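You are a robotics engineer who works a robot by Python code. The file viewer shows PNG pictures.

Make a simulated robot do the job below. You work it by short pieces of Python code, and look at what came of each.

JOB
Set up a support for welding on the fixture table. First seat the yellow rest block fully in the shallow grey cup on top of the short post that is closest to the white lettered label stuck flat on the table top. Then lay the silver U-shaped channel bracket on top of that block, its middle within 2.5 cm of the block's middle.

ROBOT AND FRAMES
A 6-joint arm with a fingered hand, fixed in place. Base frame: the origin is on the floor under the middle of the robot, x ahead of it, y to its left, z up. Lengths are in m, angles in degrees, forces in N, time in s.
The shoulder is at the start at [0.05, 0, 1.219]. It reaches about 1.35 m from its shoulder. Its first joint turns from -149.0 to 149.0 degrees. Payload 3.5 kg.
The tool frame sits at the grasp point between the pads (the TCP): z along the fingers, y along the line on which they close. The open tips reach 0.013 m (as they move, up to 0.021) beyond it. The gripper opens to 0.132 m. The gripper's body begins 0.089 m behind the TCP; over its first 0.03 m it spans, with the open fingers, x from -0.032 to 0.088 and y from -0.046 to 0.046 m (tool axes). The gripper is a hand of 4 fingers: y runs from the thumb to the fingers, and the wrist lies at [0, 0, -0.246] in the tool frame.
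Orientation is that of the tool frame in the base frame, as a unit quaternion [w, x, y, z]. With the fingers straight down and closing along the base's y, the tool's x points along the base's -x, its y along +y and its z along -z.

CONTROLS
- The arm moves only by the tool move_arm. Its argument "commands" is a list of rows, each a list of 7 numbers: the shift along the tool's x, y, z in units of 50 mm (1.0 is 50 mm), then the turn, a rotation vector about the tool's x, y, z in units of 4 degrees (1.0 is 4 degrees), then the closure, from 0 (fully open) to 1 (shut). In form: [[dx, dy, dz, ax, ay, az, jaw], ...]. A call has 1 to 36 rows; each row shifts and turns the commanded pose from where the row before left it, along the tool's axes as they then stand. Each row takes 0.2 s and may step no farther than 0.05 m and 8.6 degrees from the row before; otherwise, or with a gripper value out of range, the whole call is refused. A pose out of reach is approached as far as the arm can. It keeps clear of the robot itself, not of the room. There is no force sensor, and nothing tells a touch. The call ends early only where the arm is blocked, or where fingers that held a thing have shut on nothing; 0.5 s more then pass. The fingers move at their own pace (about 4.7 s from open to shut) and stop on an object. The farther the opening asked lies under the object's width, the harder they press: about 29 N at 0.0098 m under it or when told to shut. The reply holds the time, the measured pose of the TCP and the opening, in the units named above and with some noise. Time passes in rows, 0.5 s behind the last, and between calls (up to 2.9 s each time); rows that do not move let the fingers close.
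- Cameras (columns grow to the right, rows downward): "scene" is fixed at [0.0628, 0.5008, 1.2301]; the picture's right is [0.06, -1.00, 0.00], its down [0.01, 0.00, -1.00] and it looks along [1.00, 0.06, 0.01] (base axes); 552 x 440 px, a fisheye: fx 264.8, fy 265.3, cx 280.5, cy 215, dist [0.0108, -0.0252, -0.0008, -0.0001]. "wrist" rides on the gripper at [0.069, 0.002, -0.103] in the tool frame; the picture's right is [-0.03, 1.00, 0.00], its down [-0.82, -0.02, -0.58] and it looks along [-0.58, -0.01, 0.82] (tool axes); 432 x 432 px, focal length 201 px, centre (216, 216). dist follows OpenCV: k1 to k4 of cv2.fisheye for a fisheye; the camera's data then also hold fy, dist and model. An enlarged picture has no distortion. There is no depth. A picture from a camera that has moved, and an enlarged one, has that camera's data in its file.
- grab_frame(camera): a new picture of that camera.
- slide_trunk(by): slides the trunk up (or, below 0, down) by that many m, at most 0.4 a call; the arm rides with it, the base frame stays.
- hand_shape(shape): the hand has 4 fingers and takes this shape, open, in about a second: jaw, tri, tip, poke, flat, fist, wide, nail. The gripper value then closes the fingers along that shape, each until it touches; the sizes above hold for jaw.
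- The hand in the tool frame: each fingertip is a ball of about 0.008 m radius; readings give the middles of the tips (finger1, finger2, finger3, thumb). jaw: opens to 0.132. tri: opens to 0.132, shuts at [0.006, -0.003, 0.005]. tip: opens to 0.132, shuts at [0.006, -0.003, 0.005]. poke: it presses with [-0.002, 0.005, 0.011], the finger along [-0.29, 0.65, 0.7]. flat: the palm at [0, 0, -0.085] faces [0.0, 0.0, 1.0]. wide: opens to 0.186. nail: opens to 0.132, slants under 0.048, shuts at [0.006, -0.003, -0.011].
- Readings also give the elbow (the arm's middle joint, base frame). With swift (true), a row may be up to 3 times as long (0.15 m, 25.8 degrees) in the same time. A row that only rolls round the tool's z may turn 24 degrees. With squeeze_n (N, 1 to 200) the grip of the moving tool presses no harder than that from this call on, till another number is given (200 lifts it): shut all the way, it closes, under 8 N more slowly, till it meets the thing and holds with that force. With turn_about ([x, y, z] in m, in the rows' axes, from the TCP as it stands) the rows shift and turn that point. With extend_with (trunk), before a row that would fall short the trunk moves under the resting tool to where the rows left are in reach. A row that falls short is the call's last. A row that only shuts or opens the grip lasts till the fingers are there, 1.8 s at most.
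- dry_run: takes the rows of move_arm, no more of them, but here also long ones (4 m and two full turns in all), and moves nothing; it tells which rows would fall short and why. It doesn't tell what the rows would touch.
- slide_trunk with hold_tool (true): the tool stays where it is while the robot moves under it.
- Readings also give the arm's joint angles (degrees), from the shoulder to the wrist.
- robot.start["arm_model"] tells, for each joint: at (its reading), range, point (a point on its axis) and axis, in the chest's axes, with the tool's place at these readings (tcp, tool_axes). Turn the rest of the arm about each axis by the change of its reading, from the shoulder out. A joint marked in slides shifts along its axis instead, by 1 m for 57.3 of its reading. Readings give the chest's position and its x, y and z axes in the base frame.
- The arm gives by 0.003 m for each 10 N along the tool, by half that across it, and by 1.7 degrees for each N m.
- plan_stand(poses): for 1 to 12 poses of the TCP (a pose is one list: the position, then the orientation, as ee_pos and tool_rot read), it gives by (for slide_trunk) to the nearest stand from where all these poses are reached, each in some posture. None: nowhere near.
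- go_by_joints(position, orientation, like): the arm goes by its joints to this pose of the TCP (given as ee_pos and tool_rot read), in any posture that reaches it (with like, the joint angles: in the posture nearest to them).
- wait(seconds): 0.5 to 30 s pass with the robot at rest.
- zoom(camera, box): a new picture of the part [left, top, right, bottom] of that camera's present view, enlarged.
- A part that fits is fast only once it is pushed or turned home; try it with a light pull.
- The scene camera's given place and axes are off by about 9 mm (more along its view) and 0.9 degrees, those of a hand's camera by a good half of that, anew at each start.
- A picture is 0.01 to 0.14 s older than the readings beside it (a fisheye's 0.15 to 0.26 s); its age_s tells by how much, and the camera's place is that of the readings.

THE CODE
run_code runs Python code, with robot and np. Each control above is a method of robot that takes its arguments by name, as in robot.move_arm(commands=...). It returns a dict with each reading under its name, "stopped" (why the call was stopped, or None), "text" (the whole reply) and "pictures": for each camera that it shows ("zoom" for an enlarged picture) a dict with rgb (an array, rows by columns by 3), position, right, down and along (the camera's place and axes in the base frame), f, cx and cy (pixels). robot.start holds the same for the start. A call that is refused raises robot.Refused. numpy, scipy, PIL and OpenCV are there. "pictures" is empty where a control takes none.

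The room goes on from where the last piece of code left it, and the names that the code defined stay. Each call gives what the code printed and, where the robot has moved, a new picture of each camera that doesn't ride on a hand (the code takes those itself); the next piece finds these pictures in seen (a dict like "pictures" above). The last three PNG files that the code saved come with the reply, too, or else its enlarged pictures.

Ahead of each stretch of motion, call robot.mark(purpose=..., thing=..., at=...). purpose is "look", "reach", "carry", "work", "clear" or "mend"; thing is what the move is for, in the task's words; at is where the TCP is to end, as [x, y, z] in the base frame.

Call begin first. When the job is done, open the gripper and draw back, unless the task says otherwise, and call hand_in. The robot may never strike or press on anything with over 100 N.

Request:
begin()

```text
The code runs in /workdir/runs/start0.
t: 0.0
ee_pos: [0.9599, -0.0986, 0.9735]
tool_rot: [-0.001, 0.0, 1.0, 0.0]
grip_width: 0.1321
shape: jaw
fingertips: [[0.0177, 0.073, 0.005], [-0.0184, 0.0745, 0.0059], [-0.0177, -0.0742, 0.0054], [0.0179, -0.0744, 0.0045]]
joint angles: [6.2, 0.0, 11.1, 13.8, 0.0, -90.0, -96.2]
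elbow: [0.8623, -0.0872, 1.2193]
trunk travel left (down, up): [-0.884, 0.086]
chest position: [-0.0004, -0.0009, 1.2192]
chest axes: [[1.0, 0.0, 0.0], [0.0, 1.0, 0.0], [0.0, 0.0, 1.0]]
at 0 s; pictures: scene
```

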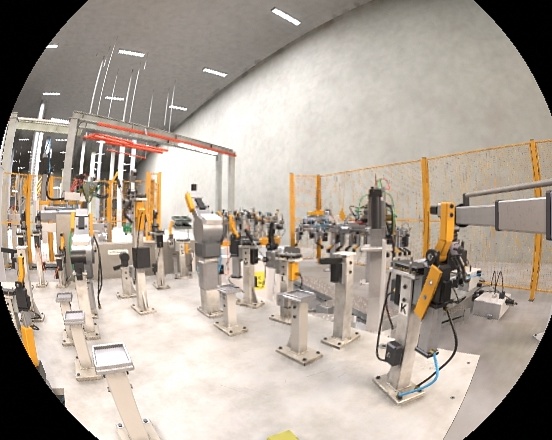

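```python
from PIL import Image
print(robot.start.keys())
print(robot.start['arm_model'])
p=robot.start['pictures']['scene']
print({k:v for k,v in p.items() if k!='rgb'})
w=robot.grab_frame(camera='wrist')
print(w['text'])
pw=w['pictures']['wrist']
print({k:v for k,v in pw.items() if k!='rgb'})
Image.fromarray(pw['rgb']).resize((864,864),Image.LANCZOS).save('w0.png')
Image.fromarray(p['rgb']).resize((1104,880),Image.LANCZOS).save('s0.png')
```

```text
dict_keys(['stopped', 'text', 't', 'ee_pos', 'tool_rot', 'grip_width', 'shape', 'fingertips', 'joint angles', 'elbow', 'trunk travel left (down, up)', 'chest position', 'chest axes', 'pictures', 'arm_model'])
{'at': [6.18, 0.0, 11.14, 13.79, -0.01, -90.0, -96.18], 'range': [[-147.0, 147.0], [0.0, 0.0], [0.0, 18.0], [0.0, 18.0], [-164.0, 164.0], [-115.0, 115.0], [-172.0, 172.0]], 'point': [[0.05, 0.0, -0.11], [0.05, 0.0, 0.0], [0.6013, -0.0597, 0.0], [0.8605, -0.0878, 0.0], [0.8605, -0.0878, 0.0], [0.96, -0.0985, 0.0], [0.96, -0.0985, -0.065]], 'axis': [[0.0, 0.0, -1.0], [0.0, 0.0, 0.0], [0.9942, -0.1077, 0.0], [0.9942, -0.1077, 0.0], [0.9942, -0.1077, 0.0], [-0.1077, -0.9942, 0.0001], [-0.0001, -0.0001, -1.0]], 'slides': [False, False, True, True, False, False, False], 'tcp': [0.9599, -0.0986, -0.2464], 'tool_axes': [[-1.0, 0.0, 0.0001], [0.0, 1.0, -0.0001], [-0.0001, -0.0001, -1.0]]}
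{'position': array([0.0628, 0.5008, 1.2301]), 'right': array([ 0.0587, -0.9983,  0.    ]), 'down': array([ 1.430e-02,  8.000e-04, -9.999e-01]), 'along': array([0.9982, 0.0587, 0.0143]), 'f': 264.8, 'cx': 280.5, 'cy': 215.0, 'fy': 265.3, 'dist': array([ 0.0108, -0.0252, -0.0008, -0.0001]), 'model': 'fisheye', 'age_s': 0.227}
taken
{'position': array([ 0.8917, -0.097 ,  1.0763]), 'right': array([2.480e-02, 9.997e-01, 8.000e-04]), 'down': array([ 0.8165, -0.0207,  0.577 ]), 'along': array([ 0.5769, -0.0137, -0.8167]), 'f': 201.1, 'cx': 216.0, 'cy': 216.0, 'age_s': 0.045}
at 0 s; pictures: w0.png, s0.png
```

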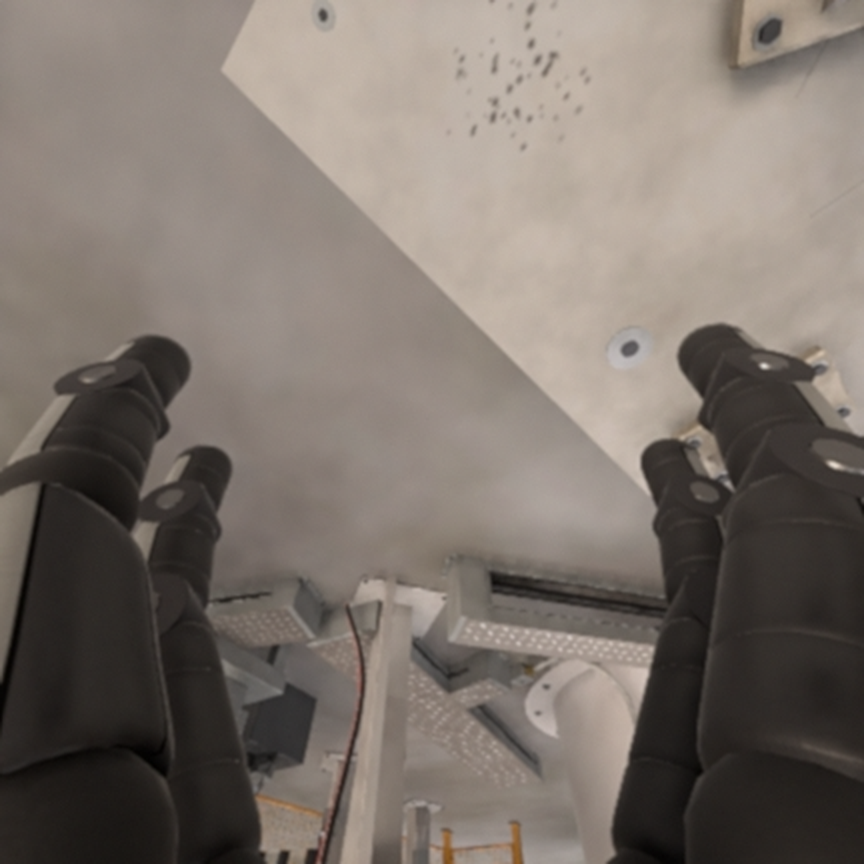

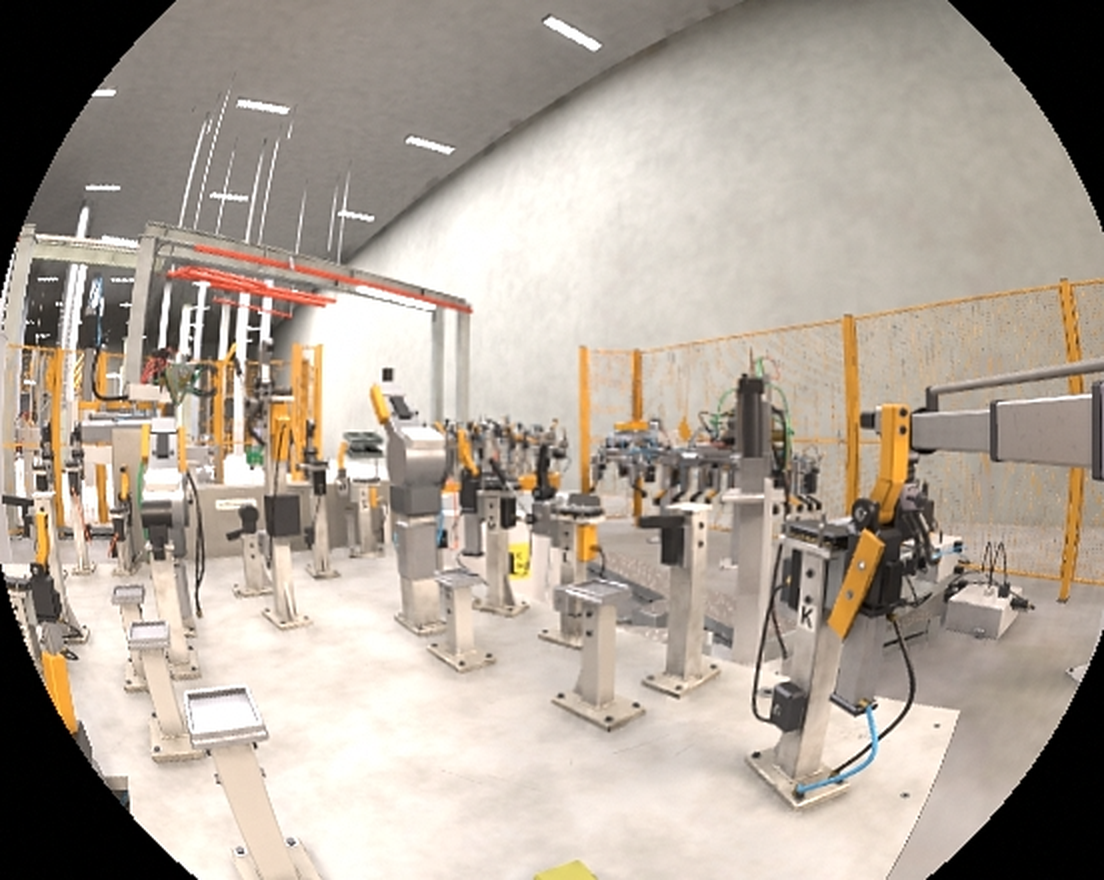

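```python
def Z(cam,box,name,size=None):
    r=robot.zoom(camera=cam,box=box)
    p=r['pictures']['zoom']
    im=Image.fromarray(p['rgb'])
    if size: im=im.resize((size,int(size*im.height/im.width)),Image.LANCZOS)
    im.save(name)
    print(name,p['rgb'].shape,{k:(np.round(v,4) if not isinstance(v,str) else v) for k,v in p.items() if k!='rgb'})
    return p
z1=Z('scene',[20,260,200,440],'z1.png',900)
z2=Z('scene',[180,260,360,440],'z2.png',900)
z3=Z('scene',[340,240,540,440],'z3.png',900)
```

```text
z1.png (552, 552, 3) {'position': array([0.0628, 0.5008, 1.2301]), 'right': array([ 0.0587, -0.9983,  0.    ]), 'down': array([ 1.430e-02,  8.000e-04, -9.999e-01]), 'along': array([0.9982, 0.0587, 0.0143]), 'f': np.float64(280.5), 'cx': np.float64(601.4), 'cy': np.float64(-49.8), 'age_s': np.float64(0.227)}
z2.png (552, 552, 3) {'position': array([0.0628, 0.5008, 1.2301]), 'right': array([ 0.0587, -0.9983,  0.    ]), 'down': array([ 1.430e-02,  8.000e-04, -9.999e-01]), 'along': array([0.9982, 0.0587, 0.0143]), 'f': np.float64(512.9), 'cx': np.float64(309.4), 'cy': np.float64(-88.1), 'age_s': np.float64(0.227)}
z3.png (552, 552, 3) {'position': array([0.0628, 0.5008, 1.2301]), 'right': array([ 0.0587, -0.9983,  0.    ]), 'down': array([ 1.430e-02,  8.000e-04, -9.999e-01]), 'along': array([0.9982, 0.0587, 0.0143]), 'f': np.float64(269.5), 'cx': np.float64(-26.1), 'cy': np.float64(-26.1), 'age_s': np.float64(0.227)}
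at 0 s; pictures: z1.png, z2.png, z3.png
```

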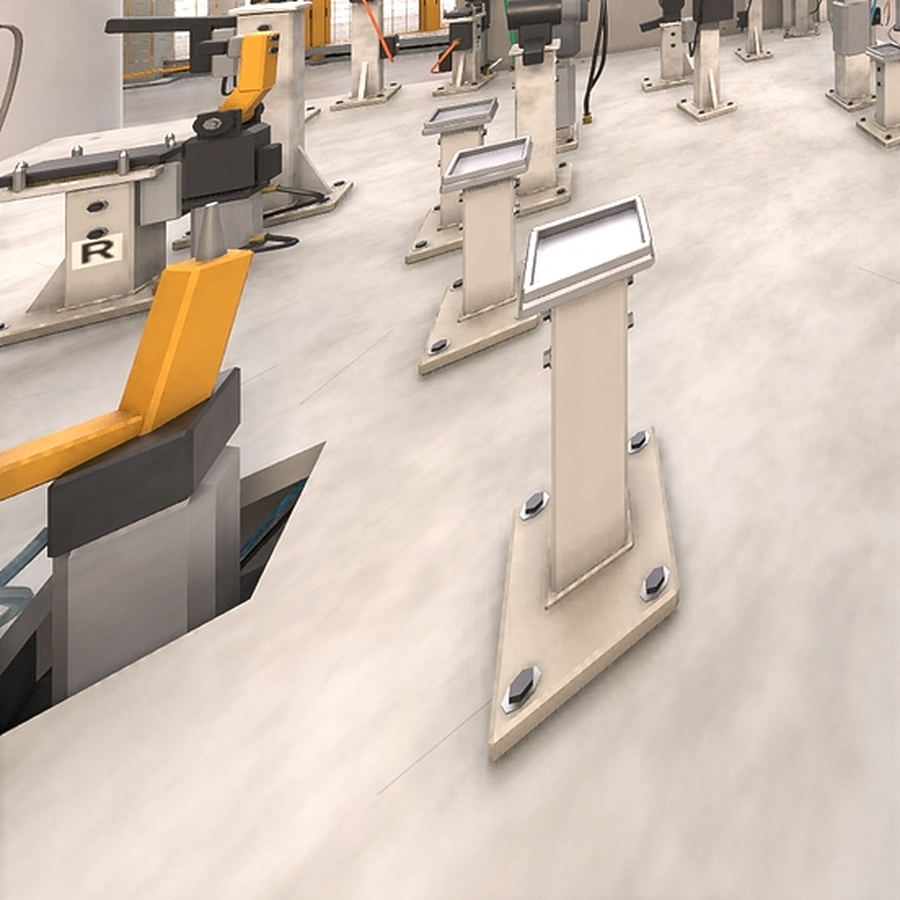

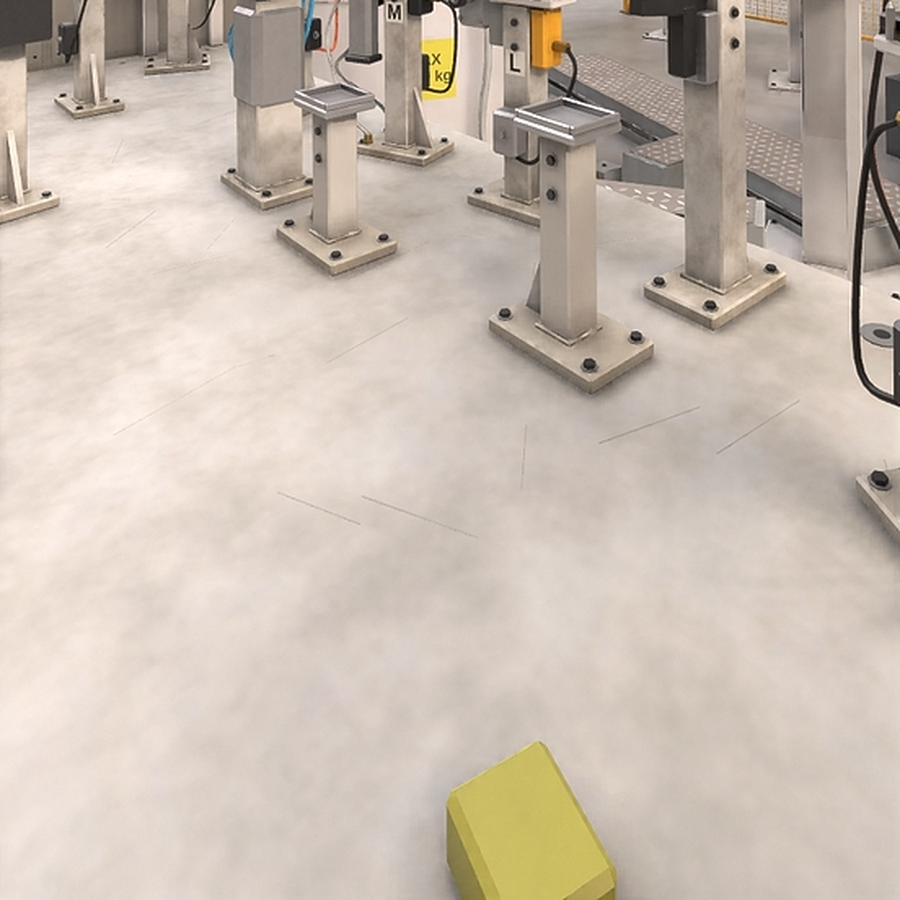

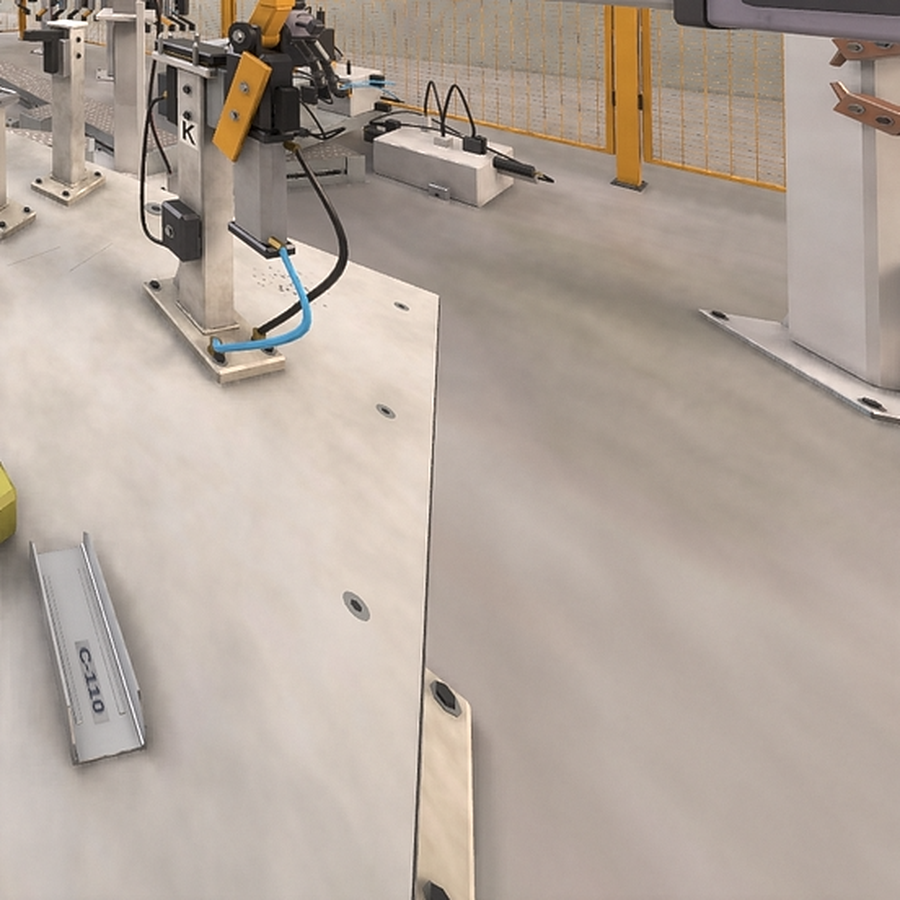

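```python
z4=Z('scene',[60,220,500,440],'z4.png',1100)
z5=Z('scene',[0,200,140,340],'z5.png',900)
z6=Z('scene',[100,240,260,400],'z6.png',900)
```

```text
z4.png (552, 552, 3) {'position': array([0.0628, 0.5008, 1.2301]), 'right': array([ 0.0587, -0.9983,  0.    ]), 'down': array([ 1.430e-02,  8.000e-04, -9.999e-01]), 'along': array([0.9982, 0.0587, 0.0143]), 'f': np.float64(128.7), 'cx': np.float64(275.8), 'cy': np.float64(275.8), 'age_s': np.float64(0.227)}
z5.png (552, 552, 3) {'position': array([0.0628, 0.5008, 1.2301]), 'right': array([ 0.0587, -0.9983,  0.    ]), 'down': array([ 1.430e-02,  8.000e-04, -9.999e-01]), 'along': array([0.9982, 0.0587, 0.0143]), 'f': np.float64(245.8), 'cx': np.float64(526.9), 'cy': np.float64(24.7), 'age_s': np.float64(0.227)}
z6.png (552, 552, 3) {'position': array([0.0628, 0.5008, 1.2301]), 'right': array([ 0.0587, -0.9983,  0.    ]), 'down': array([ 1.430e-02,  8.000e-04, -9.999e-01]), 'along': array([0.9982, 0.0587, 0.0143]), 'f': np.float64(555.5), 'cx': np.float64(592.9), 'cy': np.float64(-52.8), 'age_s': np.float64(0.227)}
at 0 s; pictures: z4.png, z5.png, z6.png
```

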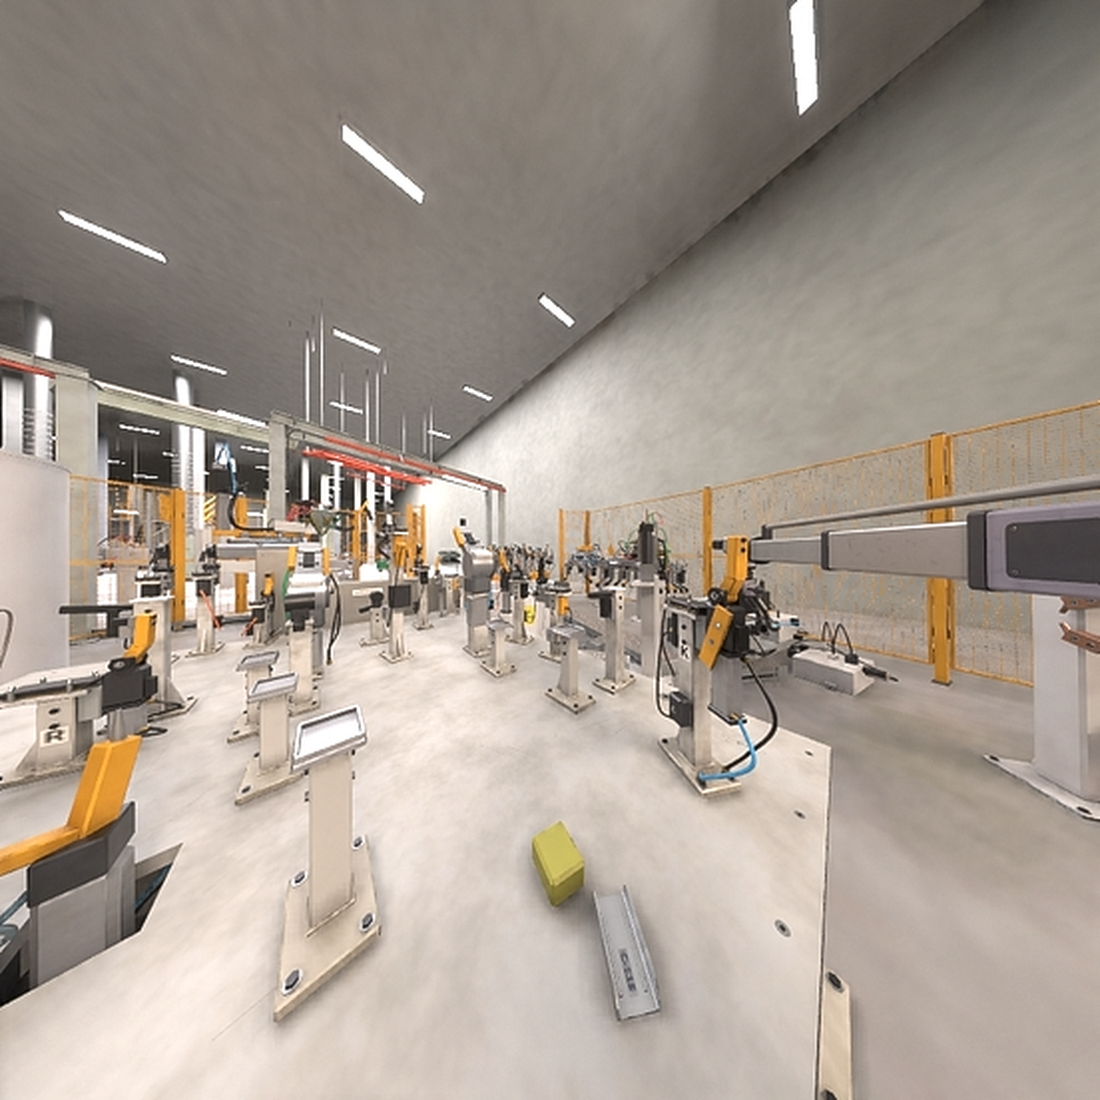

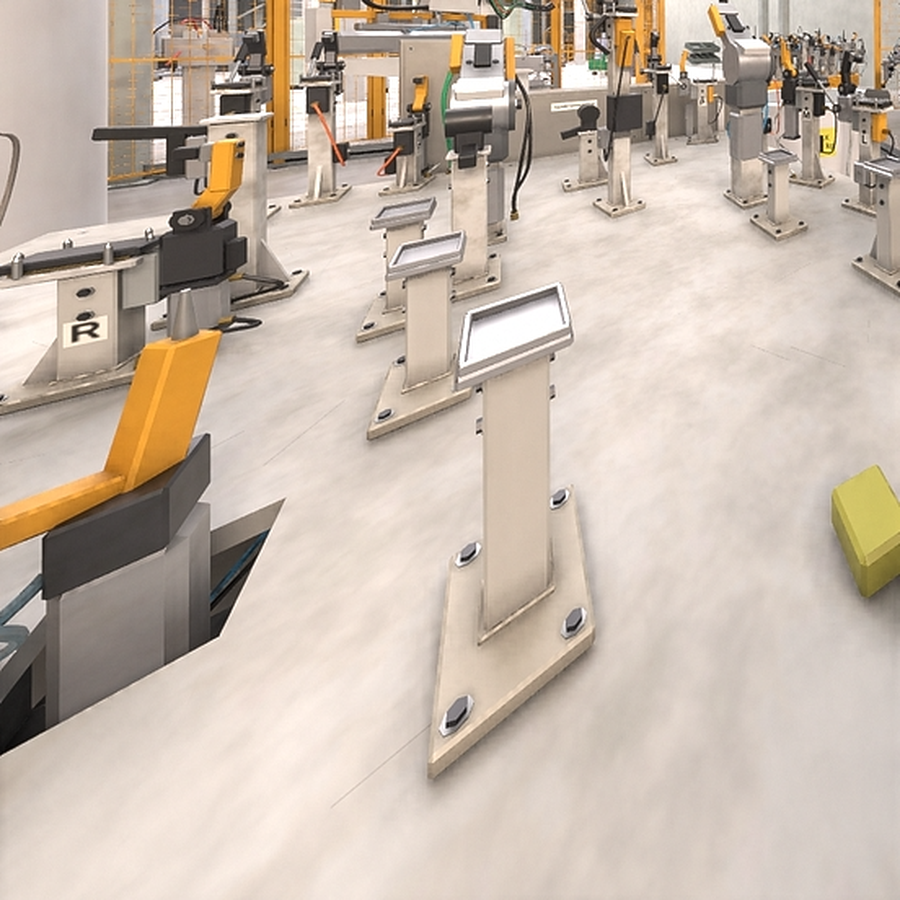

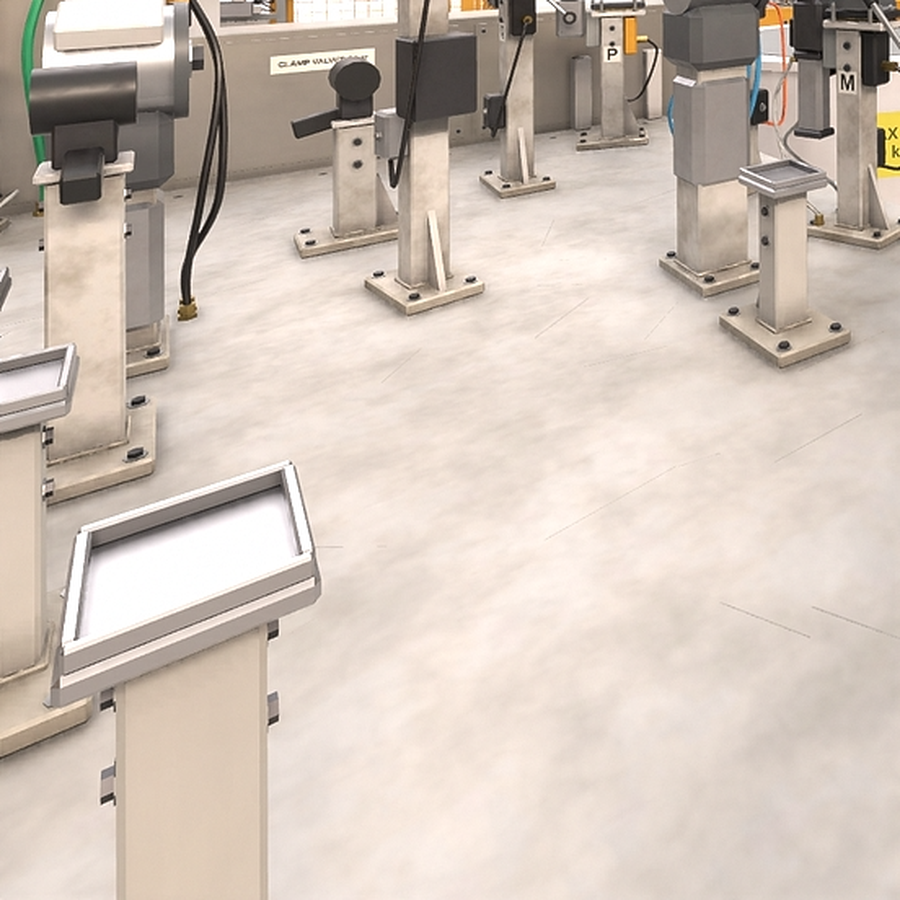

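```python
np.set_printoptions(precision=4,suppress=True)
def ray(p,u,v,scale=1.0):
    u=(u+0.5)/scale-0.5; v=(v+0.5)/scale-0.5
    d=np.array(p['along'])+np.array(p['right'])*(u-p['cx'])/p['f']+np.array(p['down'])*(v-p['cy'])/p['f']
    return np.array(p['position']),d/np.linalg.norm(d)
def tri(rs):
    A=np.zeros((3,3));b=np.zeros(3)
    for o,d in rs:
        M=np.eye(3)-np.outer(d,d);A+=M;b+=M@o
    x=np.linalg.solve(A,b)
    return x,[float(np.linalg.norm(np.cross(x-o,d))) for o,d in rs]
def onz(p,u,v,z,scale=1.0):
    o,d=ray(p,u,v,scale); return o+d*(z-o[2])/d[2]
def proj(p,X,scale=1.0):
    d=np.array(X)-p['position']; zc=d@p['along']
    return np.array([(p['cx']+p['f']*(d@p['right'])/zc+0.5)*scale-0.5,(p['cy']+p['f']*(d@p['down'])/zc+0.5)*scale-0.5]).T
s9=900/552
print(tri([ray(pw,222,70,2),ray(z3,439,296,s9)]))
print(tri([ray(pw,323,15,2),ray(z3,401,306,s9)]))
print(tri([ray(pw,629,348,2),ray(z3,156,208,s9)]))
zw=Z('wrist',[216,0,432,216],'zw.png',900)
z7=Z('scene',[360,180,500,320],'z7.png',900)
z8=Z('scene',[0,0,552,440],'z8.png',900)
```

```text
(array([ 0.8412, -0.2494,  0.6824]), [0.000315718535345903, 0.0003157185353457981])
(array([ 0.8155, -0.169 ,  0.6818]), [0.001884387229490362, 0.001884387229490319])
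(array([1.0736, 0.1118, 0.6806]), [0.007266791425004072, 0.007266791425004046])
zw.png (432, 432, 3) {'position': array([ 0.8917, -0.097 ,  1.0763]), 'right': array([0.0248, 0.9997, 0.0008]), 'down': array([ 0.8165, -0.0207,  0.577 ]), 'along': array([ 0.5769, -0.0137, -0.8167]), 'f': np.float64(402.1), 'cx': np.float64(0.0), 'cy': np.float64(432.0), 'age_s': np.float64(0.045)}
z7.png (552, 552, 3) {'position': array([0.0628, 0.5008, 1.2301]), 'right': array([ 0.0587, -0.9983,  0.    ]), 'down': array([ 0.0143,  0.0008, -0.9999]), 'along': array([0.9982, 0.0587, 0.0143]), 'f': np.float64(617.9), 'cx': np.float64(-192.4), 'cy': np.float64(152.8), 'age_s': np.float64(0.227)}
z8.png (552, 552, 3) {'position': array([0.0628, 0.5008, 1.2301]), 'right': array([ 0.0587, -0.9983,  0.    ]), 'down': array([ 0.0143,  0.0008, -0.9999]), 'along': array([0.9982, 0.0587, 0.0143]), 'f': np.float64(128.7), 'cx': np.float64(275.8), 'cy': np.float64(275.8), 'age_s': np.float64(0.227)}
at 0 s; pictures: zw.png, z7.png, z8.png
```

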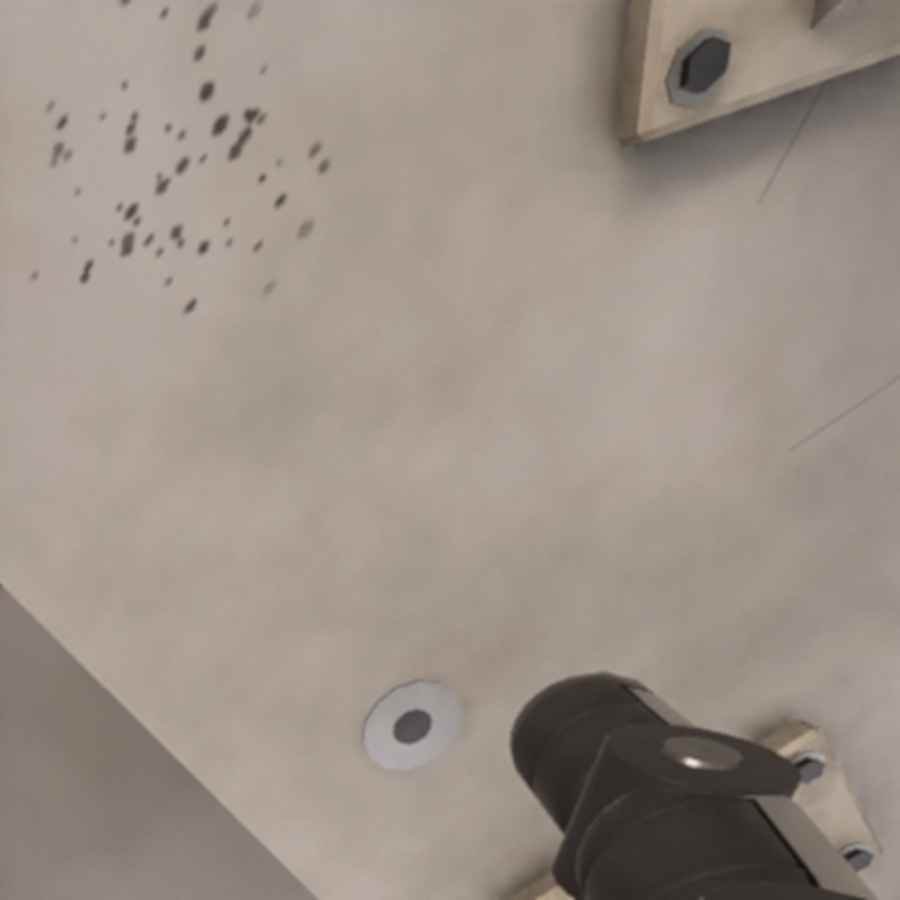

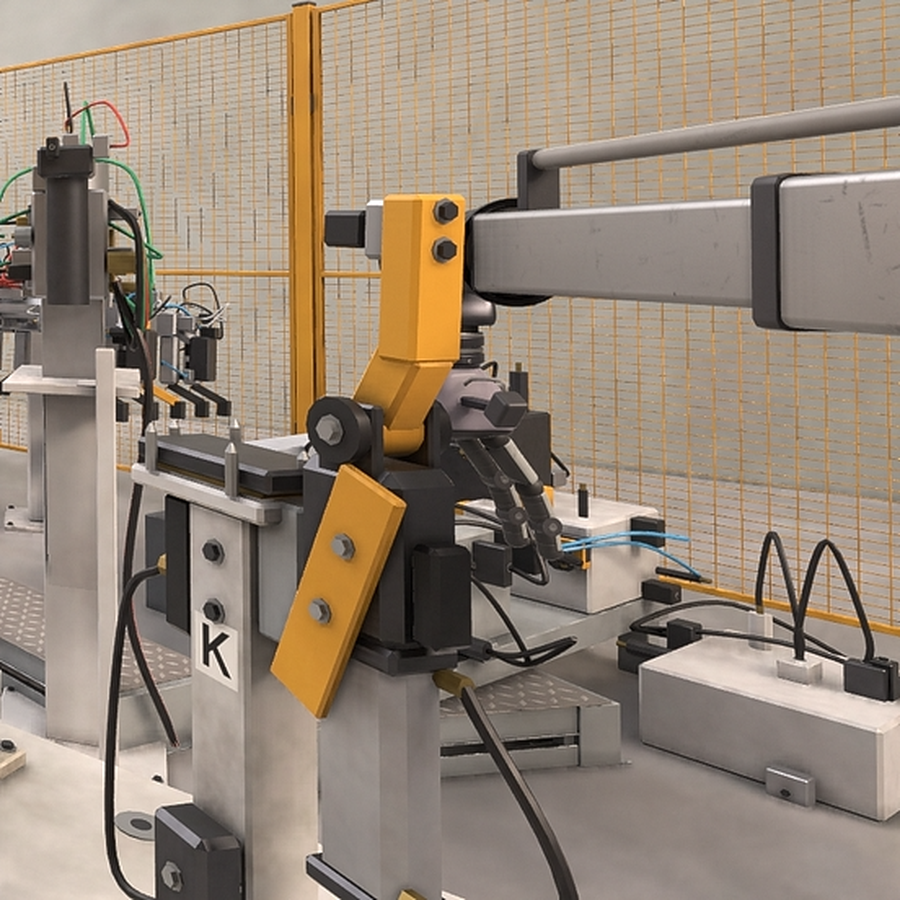

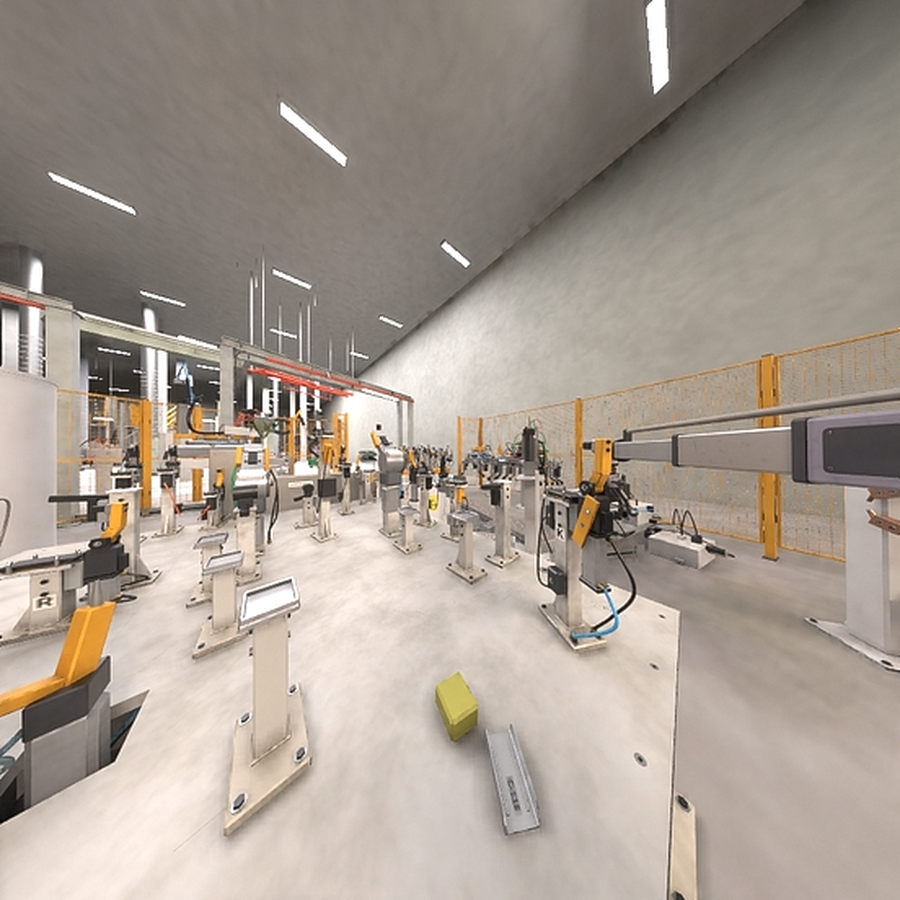

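```python
import cv2
ZT=0.682
def ortho(p,xr,yr,z,res=0.002,grid=0.1):
    xs=np.arange(xr[1],xr[0],-res); ys=np.arange(yr[1],yr[0],-res)
    X,Y=np.meshgrid(xs,ys,indexing='ij')
    P=np.stack([X,Y,np.full_like(X,z)],-1)-p['position']
    zc=P@p['along']
    u=p['cx']+p['f']*(P@p['right'])/zc; v=p['cy']+p['f']*(P@p['down'])/zc
    u[zc<=0]=-10
    im=cv2.remap(np.ascontiguousarray(p['rgb']),u.astype(np.float32),v.astype(np.float32),cv2.INTER_CUBIC)
    if grid:
        for x in np.arange(np.ceil(xr[0]/grid)*grid,xr[1],grid):
            r=int(round((xr[1]-x)/res)); cv2.line(im,(0,r),(12,r),(255,0,0),1); cv2.putText(im,'%.2f'%x,(14,r+4),0,0.4,(255,0,0),1)
            for y in np.arange(np.ceil(yr[0]/grid)*grid,yr[1],grid):
                c=int(round((yr[1]-y)/res)); cv2.circle(im,(c,r),1,(255,0,0),-1)
        for y in np.arange(np.ceil(yr[0]/grid)*grid,yr[1],grid):
            c=int(round((yr[1]-y)/res)); cv2.line(im,(c,0),(c,12),(255,0,0),1); cv2.putText(im,'%.2f'%y,(c-14,24),0,0.4,(255,0,0),1)
    return im
Image.fromarray(ortho(z8,(0.0,2.0),(-0.4,1.6),ZT)).save('o.png')
s11=1100/552
for n,(u,v) in dict(Kbase1=(703,797),Kbase2=(742,790),Kbase3=(658,747),blk=(556,906),blk2=(585,886),br1=(618,1022),br2=(660,1013),br3=(597,897),br4=(626,893)).items():
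    print(n,onz(z4,u,v,ZT,s11))
z9=Z('scene',[250,400,290,440],'z9.png',900)
z10=Z('scene',[300,340,460,440],'z10.png',900)
```

```text
Kbase1 [0.6679 0.1912 0.682 ]
Kbase2 [0.6909 0.0916 0.682 ]
Kbase3 [0.815  0.2384 0.682 ]
blk [0.4697 0.5155 0.682 ]
blk2 [0.4965 0.4686 0.682 ]
br1 [0.3751 0.4395 0.682 ]
br2 [0.384  0.3883 0.682 ]
br3 [0.484  0.4505 0.682 ]
br4 [0.4916 0.4031 0.682 ]
z9.png (552, 552, 3) {'position': array([0.0628, 0.5008, 1.2301]), 'right': array([ 0.0587, -0.9983,  0.    ]), 'down': array([ 0.0143,  0.0008, -0.9999]), 'along': array([0.9982, 0.0587, 0.0143]), 'f': np.float64(1754.3), 'cx': np.float64(370.7), 'cy': np.float64(-1472.5), 'age_s': np.float64(0.227)}
z10.png (552, 552, 3) {'position': array([0.0628, 0.5008, 1.2301]), 'right': array([ 0.0587, -0.9983,  0.    ]), 'down': array([ 0.0143,  0.0008, -0.9999]), 'along': array([0.9982, 0.0587, 0.0143]), 'f': np.float64(460.6), 'cx': np.float64(-36.9), 'cy': np.float64(-210.0), 'age_s': np.float64(0.227)}
at 0 s; pictures: o.png, z9.png, z10.png
```

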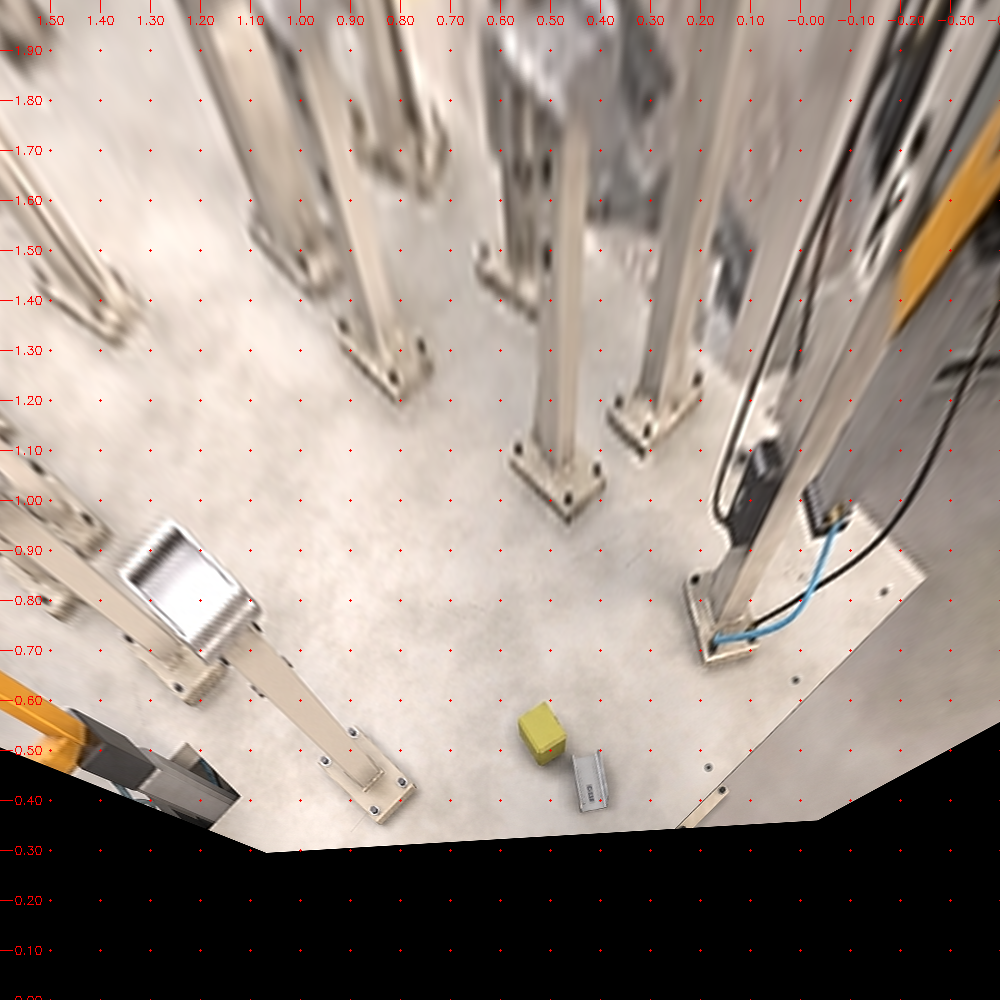

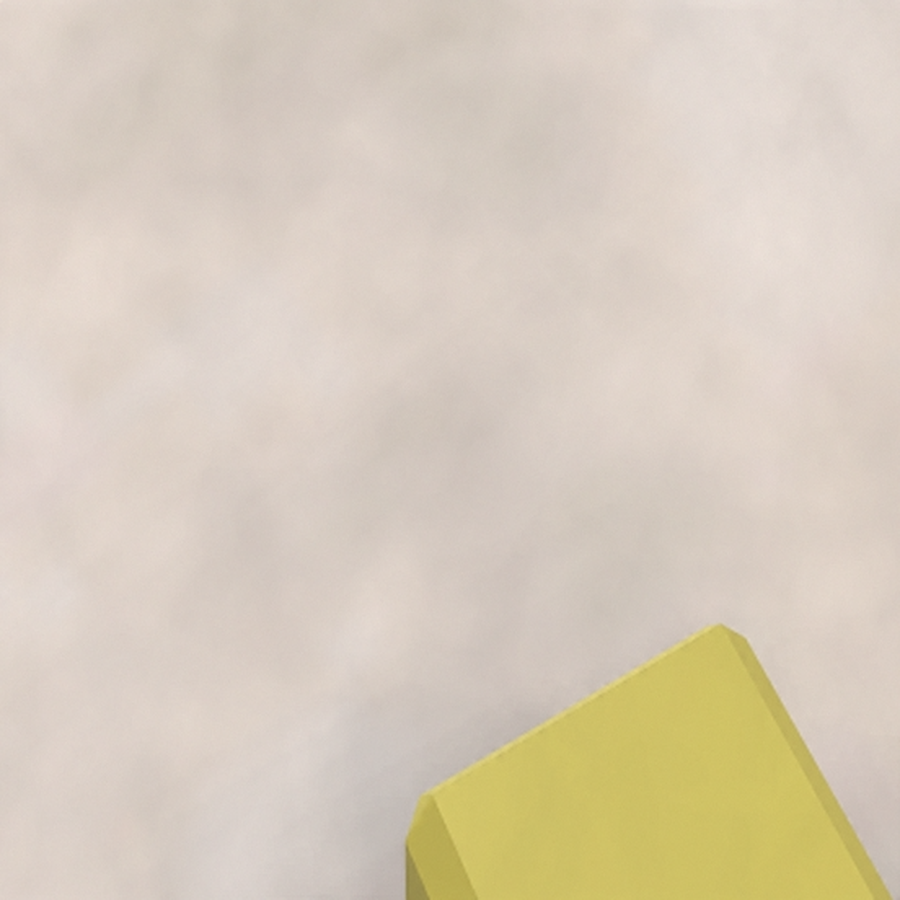

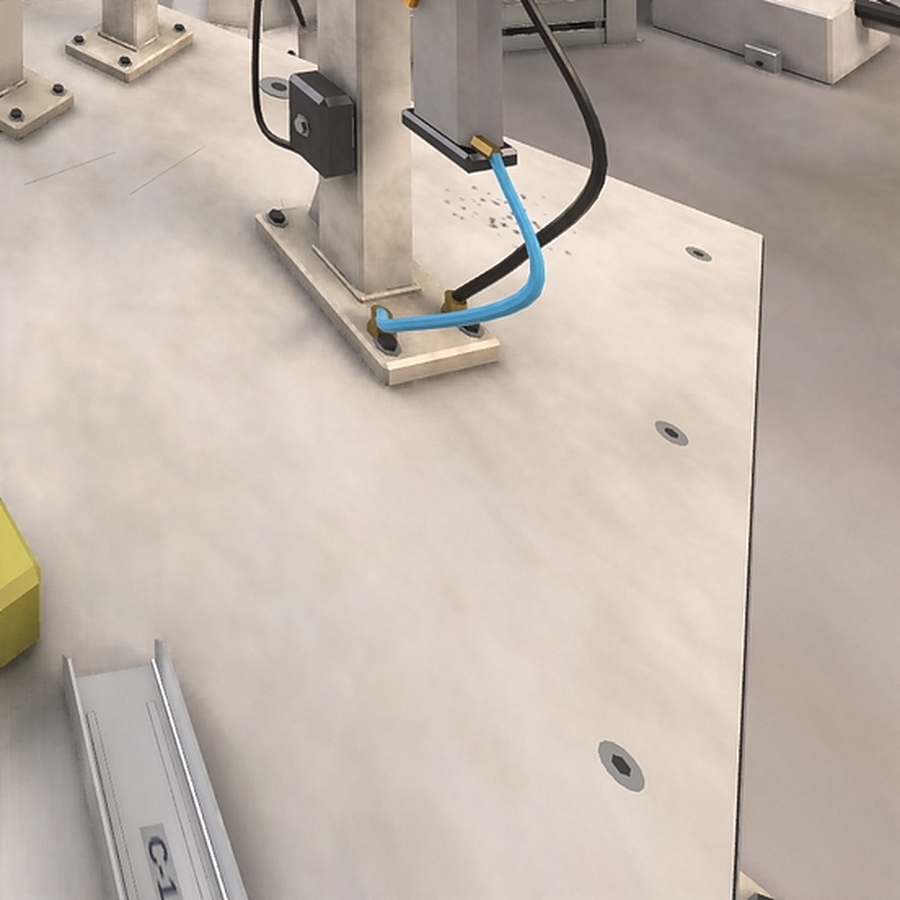

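```python
k1=onz(z10,388,385,ZT,s9);k2=onz(z10,498,361,ZT,s9);k3=onz(z10,257,232,ZT,s9);k4=onz(zw,620,140,ZT,900/432)
print(k1,k2,k3,k4)
kc=(k2+k3)/2; kd=(k3-k1)/np.linalg.norm(k3-k1); kn=np.array([-kd[1],kd[0],0])
print(kc,kd)
def onpl(p,u,v,P0,n,scale=1):
    o,d=ray(p,u,v,scale); return o+d*((P0-o)@n)/(d@n)
SH=np.array([0.05,0])
def pol(X): 
    d=np.array(X)[:2]-SH; return round(float(np.linalg.norm(d)),3),round(float(np.degrees(np.arctan2(d[1],d[0]))),1)
for n,p,u,v in [('yarm top r',z7,463,197),('yarm top l',z7,384,197),('pad',z7,326,212),('rearbox',z7,471,560),('body',z7,453,480),('cable',z3,348,245),('cabletop',z7,470,690),('blue',z3,310,320),('cyl',z7,440,800)]:
    for off in (-0.03,0,0.03):
        X=onpl(p,u,v,kc+off*kn,kn,s9); print(n,off,X,pol(X))
z11=Z('scene',[410,190,490,290],'z11.png',900)
z12=Z('scene',[440,150,552,330],'z12.png',900)
```

```text
[0.6645 0.1929 0.682 ] [0.6902 0.0952 0.682 ] [0.8183 0.2364 0.682 ] [0.8487 0.122  0.682 ]
[0.7543 0.1658 0.682 ] [0.9623 0.2721 0.    ]
yarm top r -0.03 [0.6453 0.1038 1.2672] (0.604, 9.9)
yarm top r 0 [0.613  0.1258 1.2651] (0.577, 12.6)
yarm top r 0.03 [0.5806 0.1479 1.2631] (0.551, 15.6)
yarm top l -0.03 [0.6926 0.1172 1.2704] (0.653, 10.3)
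yarm top l 0 [0.6576 0.1385 1.2681] (0.623, 12.8)
yarm top l 0.03 [0.6226 0.1597 1.2659] (0.595, 15.6)
pad -0.03 [0.7329 0.1286 1.2634] (0.695, 10.7)
pad 0 [0.6957 0.1492 1.2616] (0.663, 13.0)
pad 0.03 [0.6585 0.1699 1.2597] (0.632, 15.6)
rearbox -0.03 [0.6431 0.1032 1.0674] (0.602, 9.9)
rearbox 0 [0.6109 0.1252 1.0764] (0.575, 12.6)
rearbox 0.03 [0.5787 0.1473 1.0855] (0.549, 15.6)
body -0.03 [0.6526 0.1059 1.1092] (0.612, 10.0)
body 0 [0.6198 0.1278 1.1159] (0.584, 12.6)
body 0.03 [0.5871 0.1497 1.1226] (0.558, 15.6)
cable -0.03 [0.5909 0.0884 0.9115] (0.548, 9.3)
cable 0 [0.5616 0.1113 0.9291] (0.524, 12.3)
cable 0.03 [0.5323 0.1342 0.9468] (0.501, 15.5)
cabletop -0.03 [0.6444 0.1036 0.9958] (0.603, 9.9)
cabletop 0 [0.6121 0.1256 1.0088] (0.576, 12.6)
cabletop 0.03 [0.5799 0.1476 1.0218] (0.55, 15.6)
blue -0.03 [0.6338 0.1006 0.7925] (0.592, 9.8)
blue 0 [0.6021 0.1228 0.8168] (0.566, 12.5)
blue 0.03 [0.5704 0.145  0.8411] (0.54, 15.6)
cyl -0.03 [0.662  0.1085 0.9264] (0.622, 10.1)
cyl 0 [0.6287 0.1303 0.9433] (0.593, 12.7)
cyl 0.03 [0.5955 0.1521 0.9601] (0.566, 15.6)
z11.png (552, 552, 3) {'position': array([0.0628, 0.5008, 1.2301]), 'right': array([ 0.0587, -0.9983,  0.    ]), 'down': array([ 0.0143,  0.0008, -0.9999]), 'along': array([0.9982, 0.0587, 0.0143]), 'f': np.float64(1046.2), 'cx': np.float64(-557.9), 'cy': np.float64(141.4), 'age_s': np.float64(0.227)}
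z12.png (552, 552, 3) {'position': array([0.0628, 0.5008, 1.2301]), 'right': array([ 0.0587, -0.9983,  0.    ]), 'down': array([ 0.0143,  0.0008, -0.9999]), 'along': array([0.9982, 0.0587, 0.0143]), 'f': np.float64(214.1), 'cx': np.float64(92.7), 'cy': np.float64(92.7), 'age_s': np.float64(0.227)}
at 0 s; pictures: z11.png, z12.png
```

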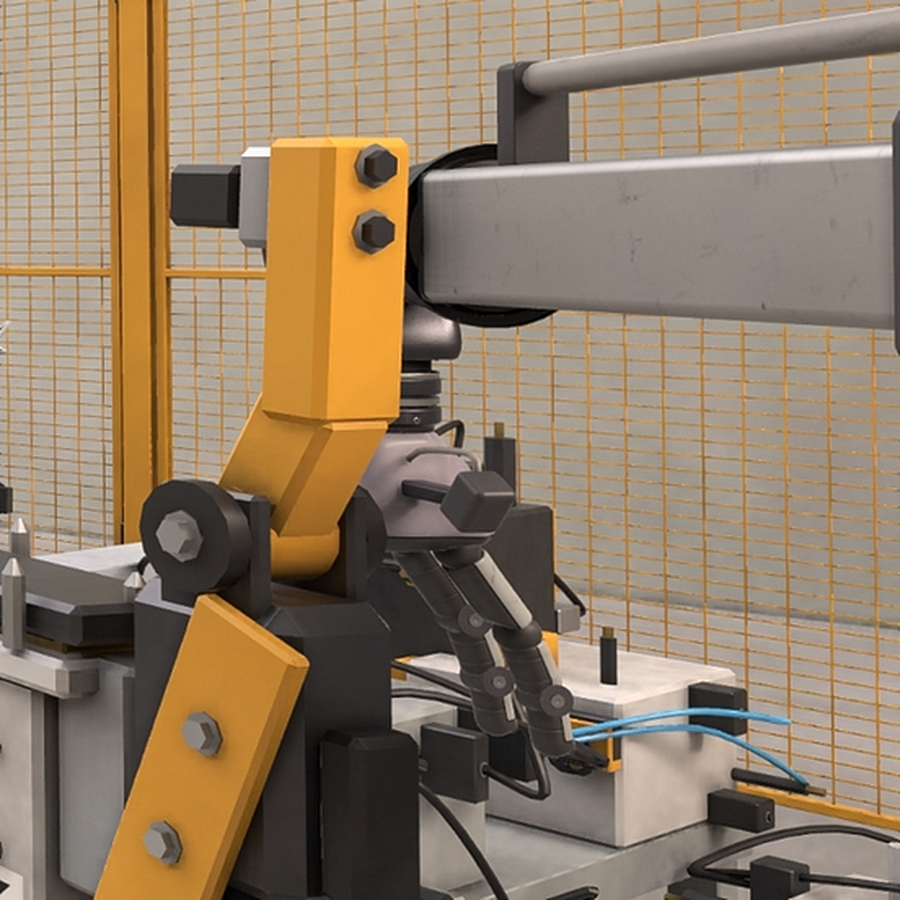

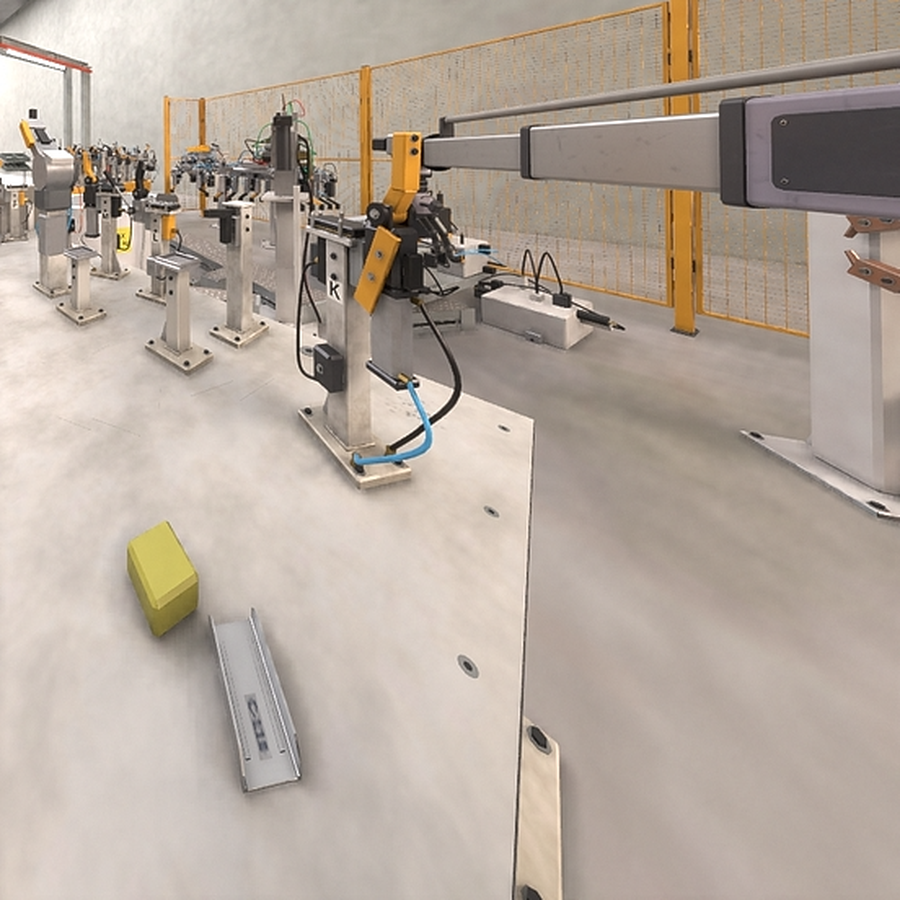

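```python
from scipy.spatial.transform import Rotation as Rot
def q2R(q): return Rot.from_quat([q[1],q[2],q[3],q[0]]).as_matrix()
def R2q(R):
    q=Rot.from_matrix(R).as_quat(); return [q[3],q[0],q[1],q[2]]
R0=np.array([[-1,0,0],[0,1,0],[0,0,-1.]])
def Ry(yaw): return Rot.from_euler('z',yaw,degrees=True).as_matrix()@R0
def yaw_of(R): return np.degrees(np.arctan2(-R[1,0],-R[0,0]))
def P(r,a,z): return np.array([0.05+r*np.cos(np.radians(a)),r*np.sin(np.radians(a)),z])
cur=dict(p=np.array(robot.start['ee_pos']),R=Ry(0),jaw=0.0)
def mkrows(poses,start=None):
    s=start or cur
    p,R=s['p'],s['R']; rows=[]
    for (p2,R2,j) in poses:
        d=R.T@(p2-p)/0.05; a=np.degrees(Rot.from_matrix(R.T@R2).as_rotvec())/4
        rows.append([float(x) for x in (*d,*a,j)]); p,R=p2,R2
    return rows
for poses in ([(P(0.485,-6.2,0.9735),Ry(-6.2),0),(P(0.485,0,0.9735),Ry(0),0)],
              [(P(0.485,-6.2,1.05),Ry(-6.2),0)],
              [(P(0.47,-6.2,0.9735),Ry(-6.2),0)],
              [(P(0.7,45,0.72),Ry(30),0)]):
    print(robot.dry_run(commands=mkrows(poses))['text']); print('--')
print(robot.plan_stand(poses=[[0.52,0.51,0.72,*R2q(Ry(30))]]))
```

```text
every row is in reach
fingertips at the last pose, as now bent (base frame): [[0.517, 0.074, 0.968], [0.553, 0.074, 0.968], [0.553, -0.074, 0.968], [0.517, -0.074, 0.968]]
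--
would fall short: row 1 (row 1: the arm can't take that pose from this posture; short by 0.425 m and 7.0 degrees; no clear posture reaches the last pose from here; with extend_with the robot looks for a place from which the rows are in reach)
fingertips at the last pose, as now bent (base frame): [[0.522, 0.023, 1.044], [0.558, 0.019, 1.044], [0.542, -0.128, 1.044], [0.506, -0.124, 1.044]]
--
would fall short: row 1 (row 1: joint 2, 3 at its end (1 is at the shoulder); short by 0.017 m and 0.0 degrees; no clear posture reaches the last pose from here; with extend_with the robot looks for a place from which the rows are in reach)
fingertips at the last pose, as now bent (base frame): [[0.507, 0.025, 0.968], [0.543, 0.021, 0.968], [0.527, -0.126, 0.968], [0.491, -0.122, 0.968]]
--
would fall short: row 1 (row 1: the arm can't take that pose from this posture; short by 0.763 m and 30.0 degrees; no clear posture reaches the last pose from here; with extend_with the robot looks for a place from which the rows are in reach)
fingertips at the last pose, as now bent (base frame): [[0.492, 0.55, 0.714], [0.524, 0.568, 0.714], [0.598, 0.44, 0.714], [0.566, 0.422, 0.714]]
--
{'stopped': None, 'text': 'by: None', 'by': None, 'pictures': {}}
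at 0 s; pictures: scene
```

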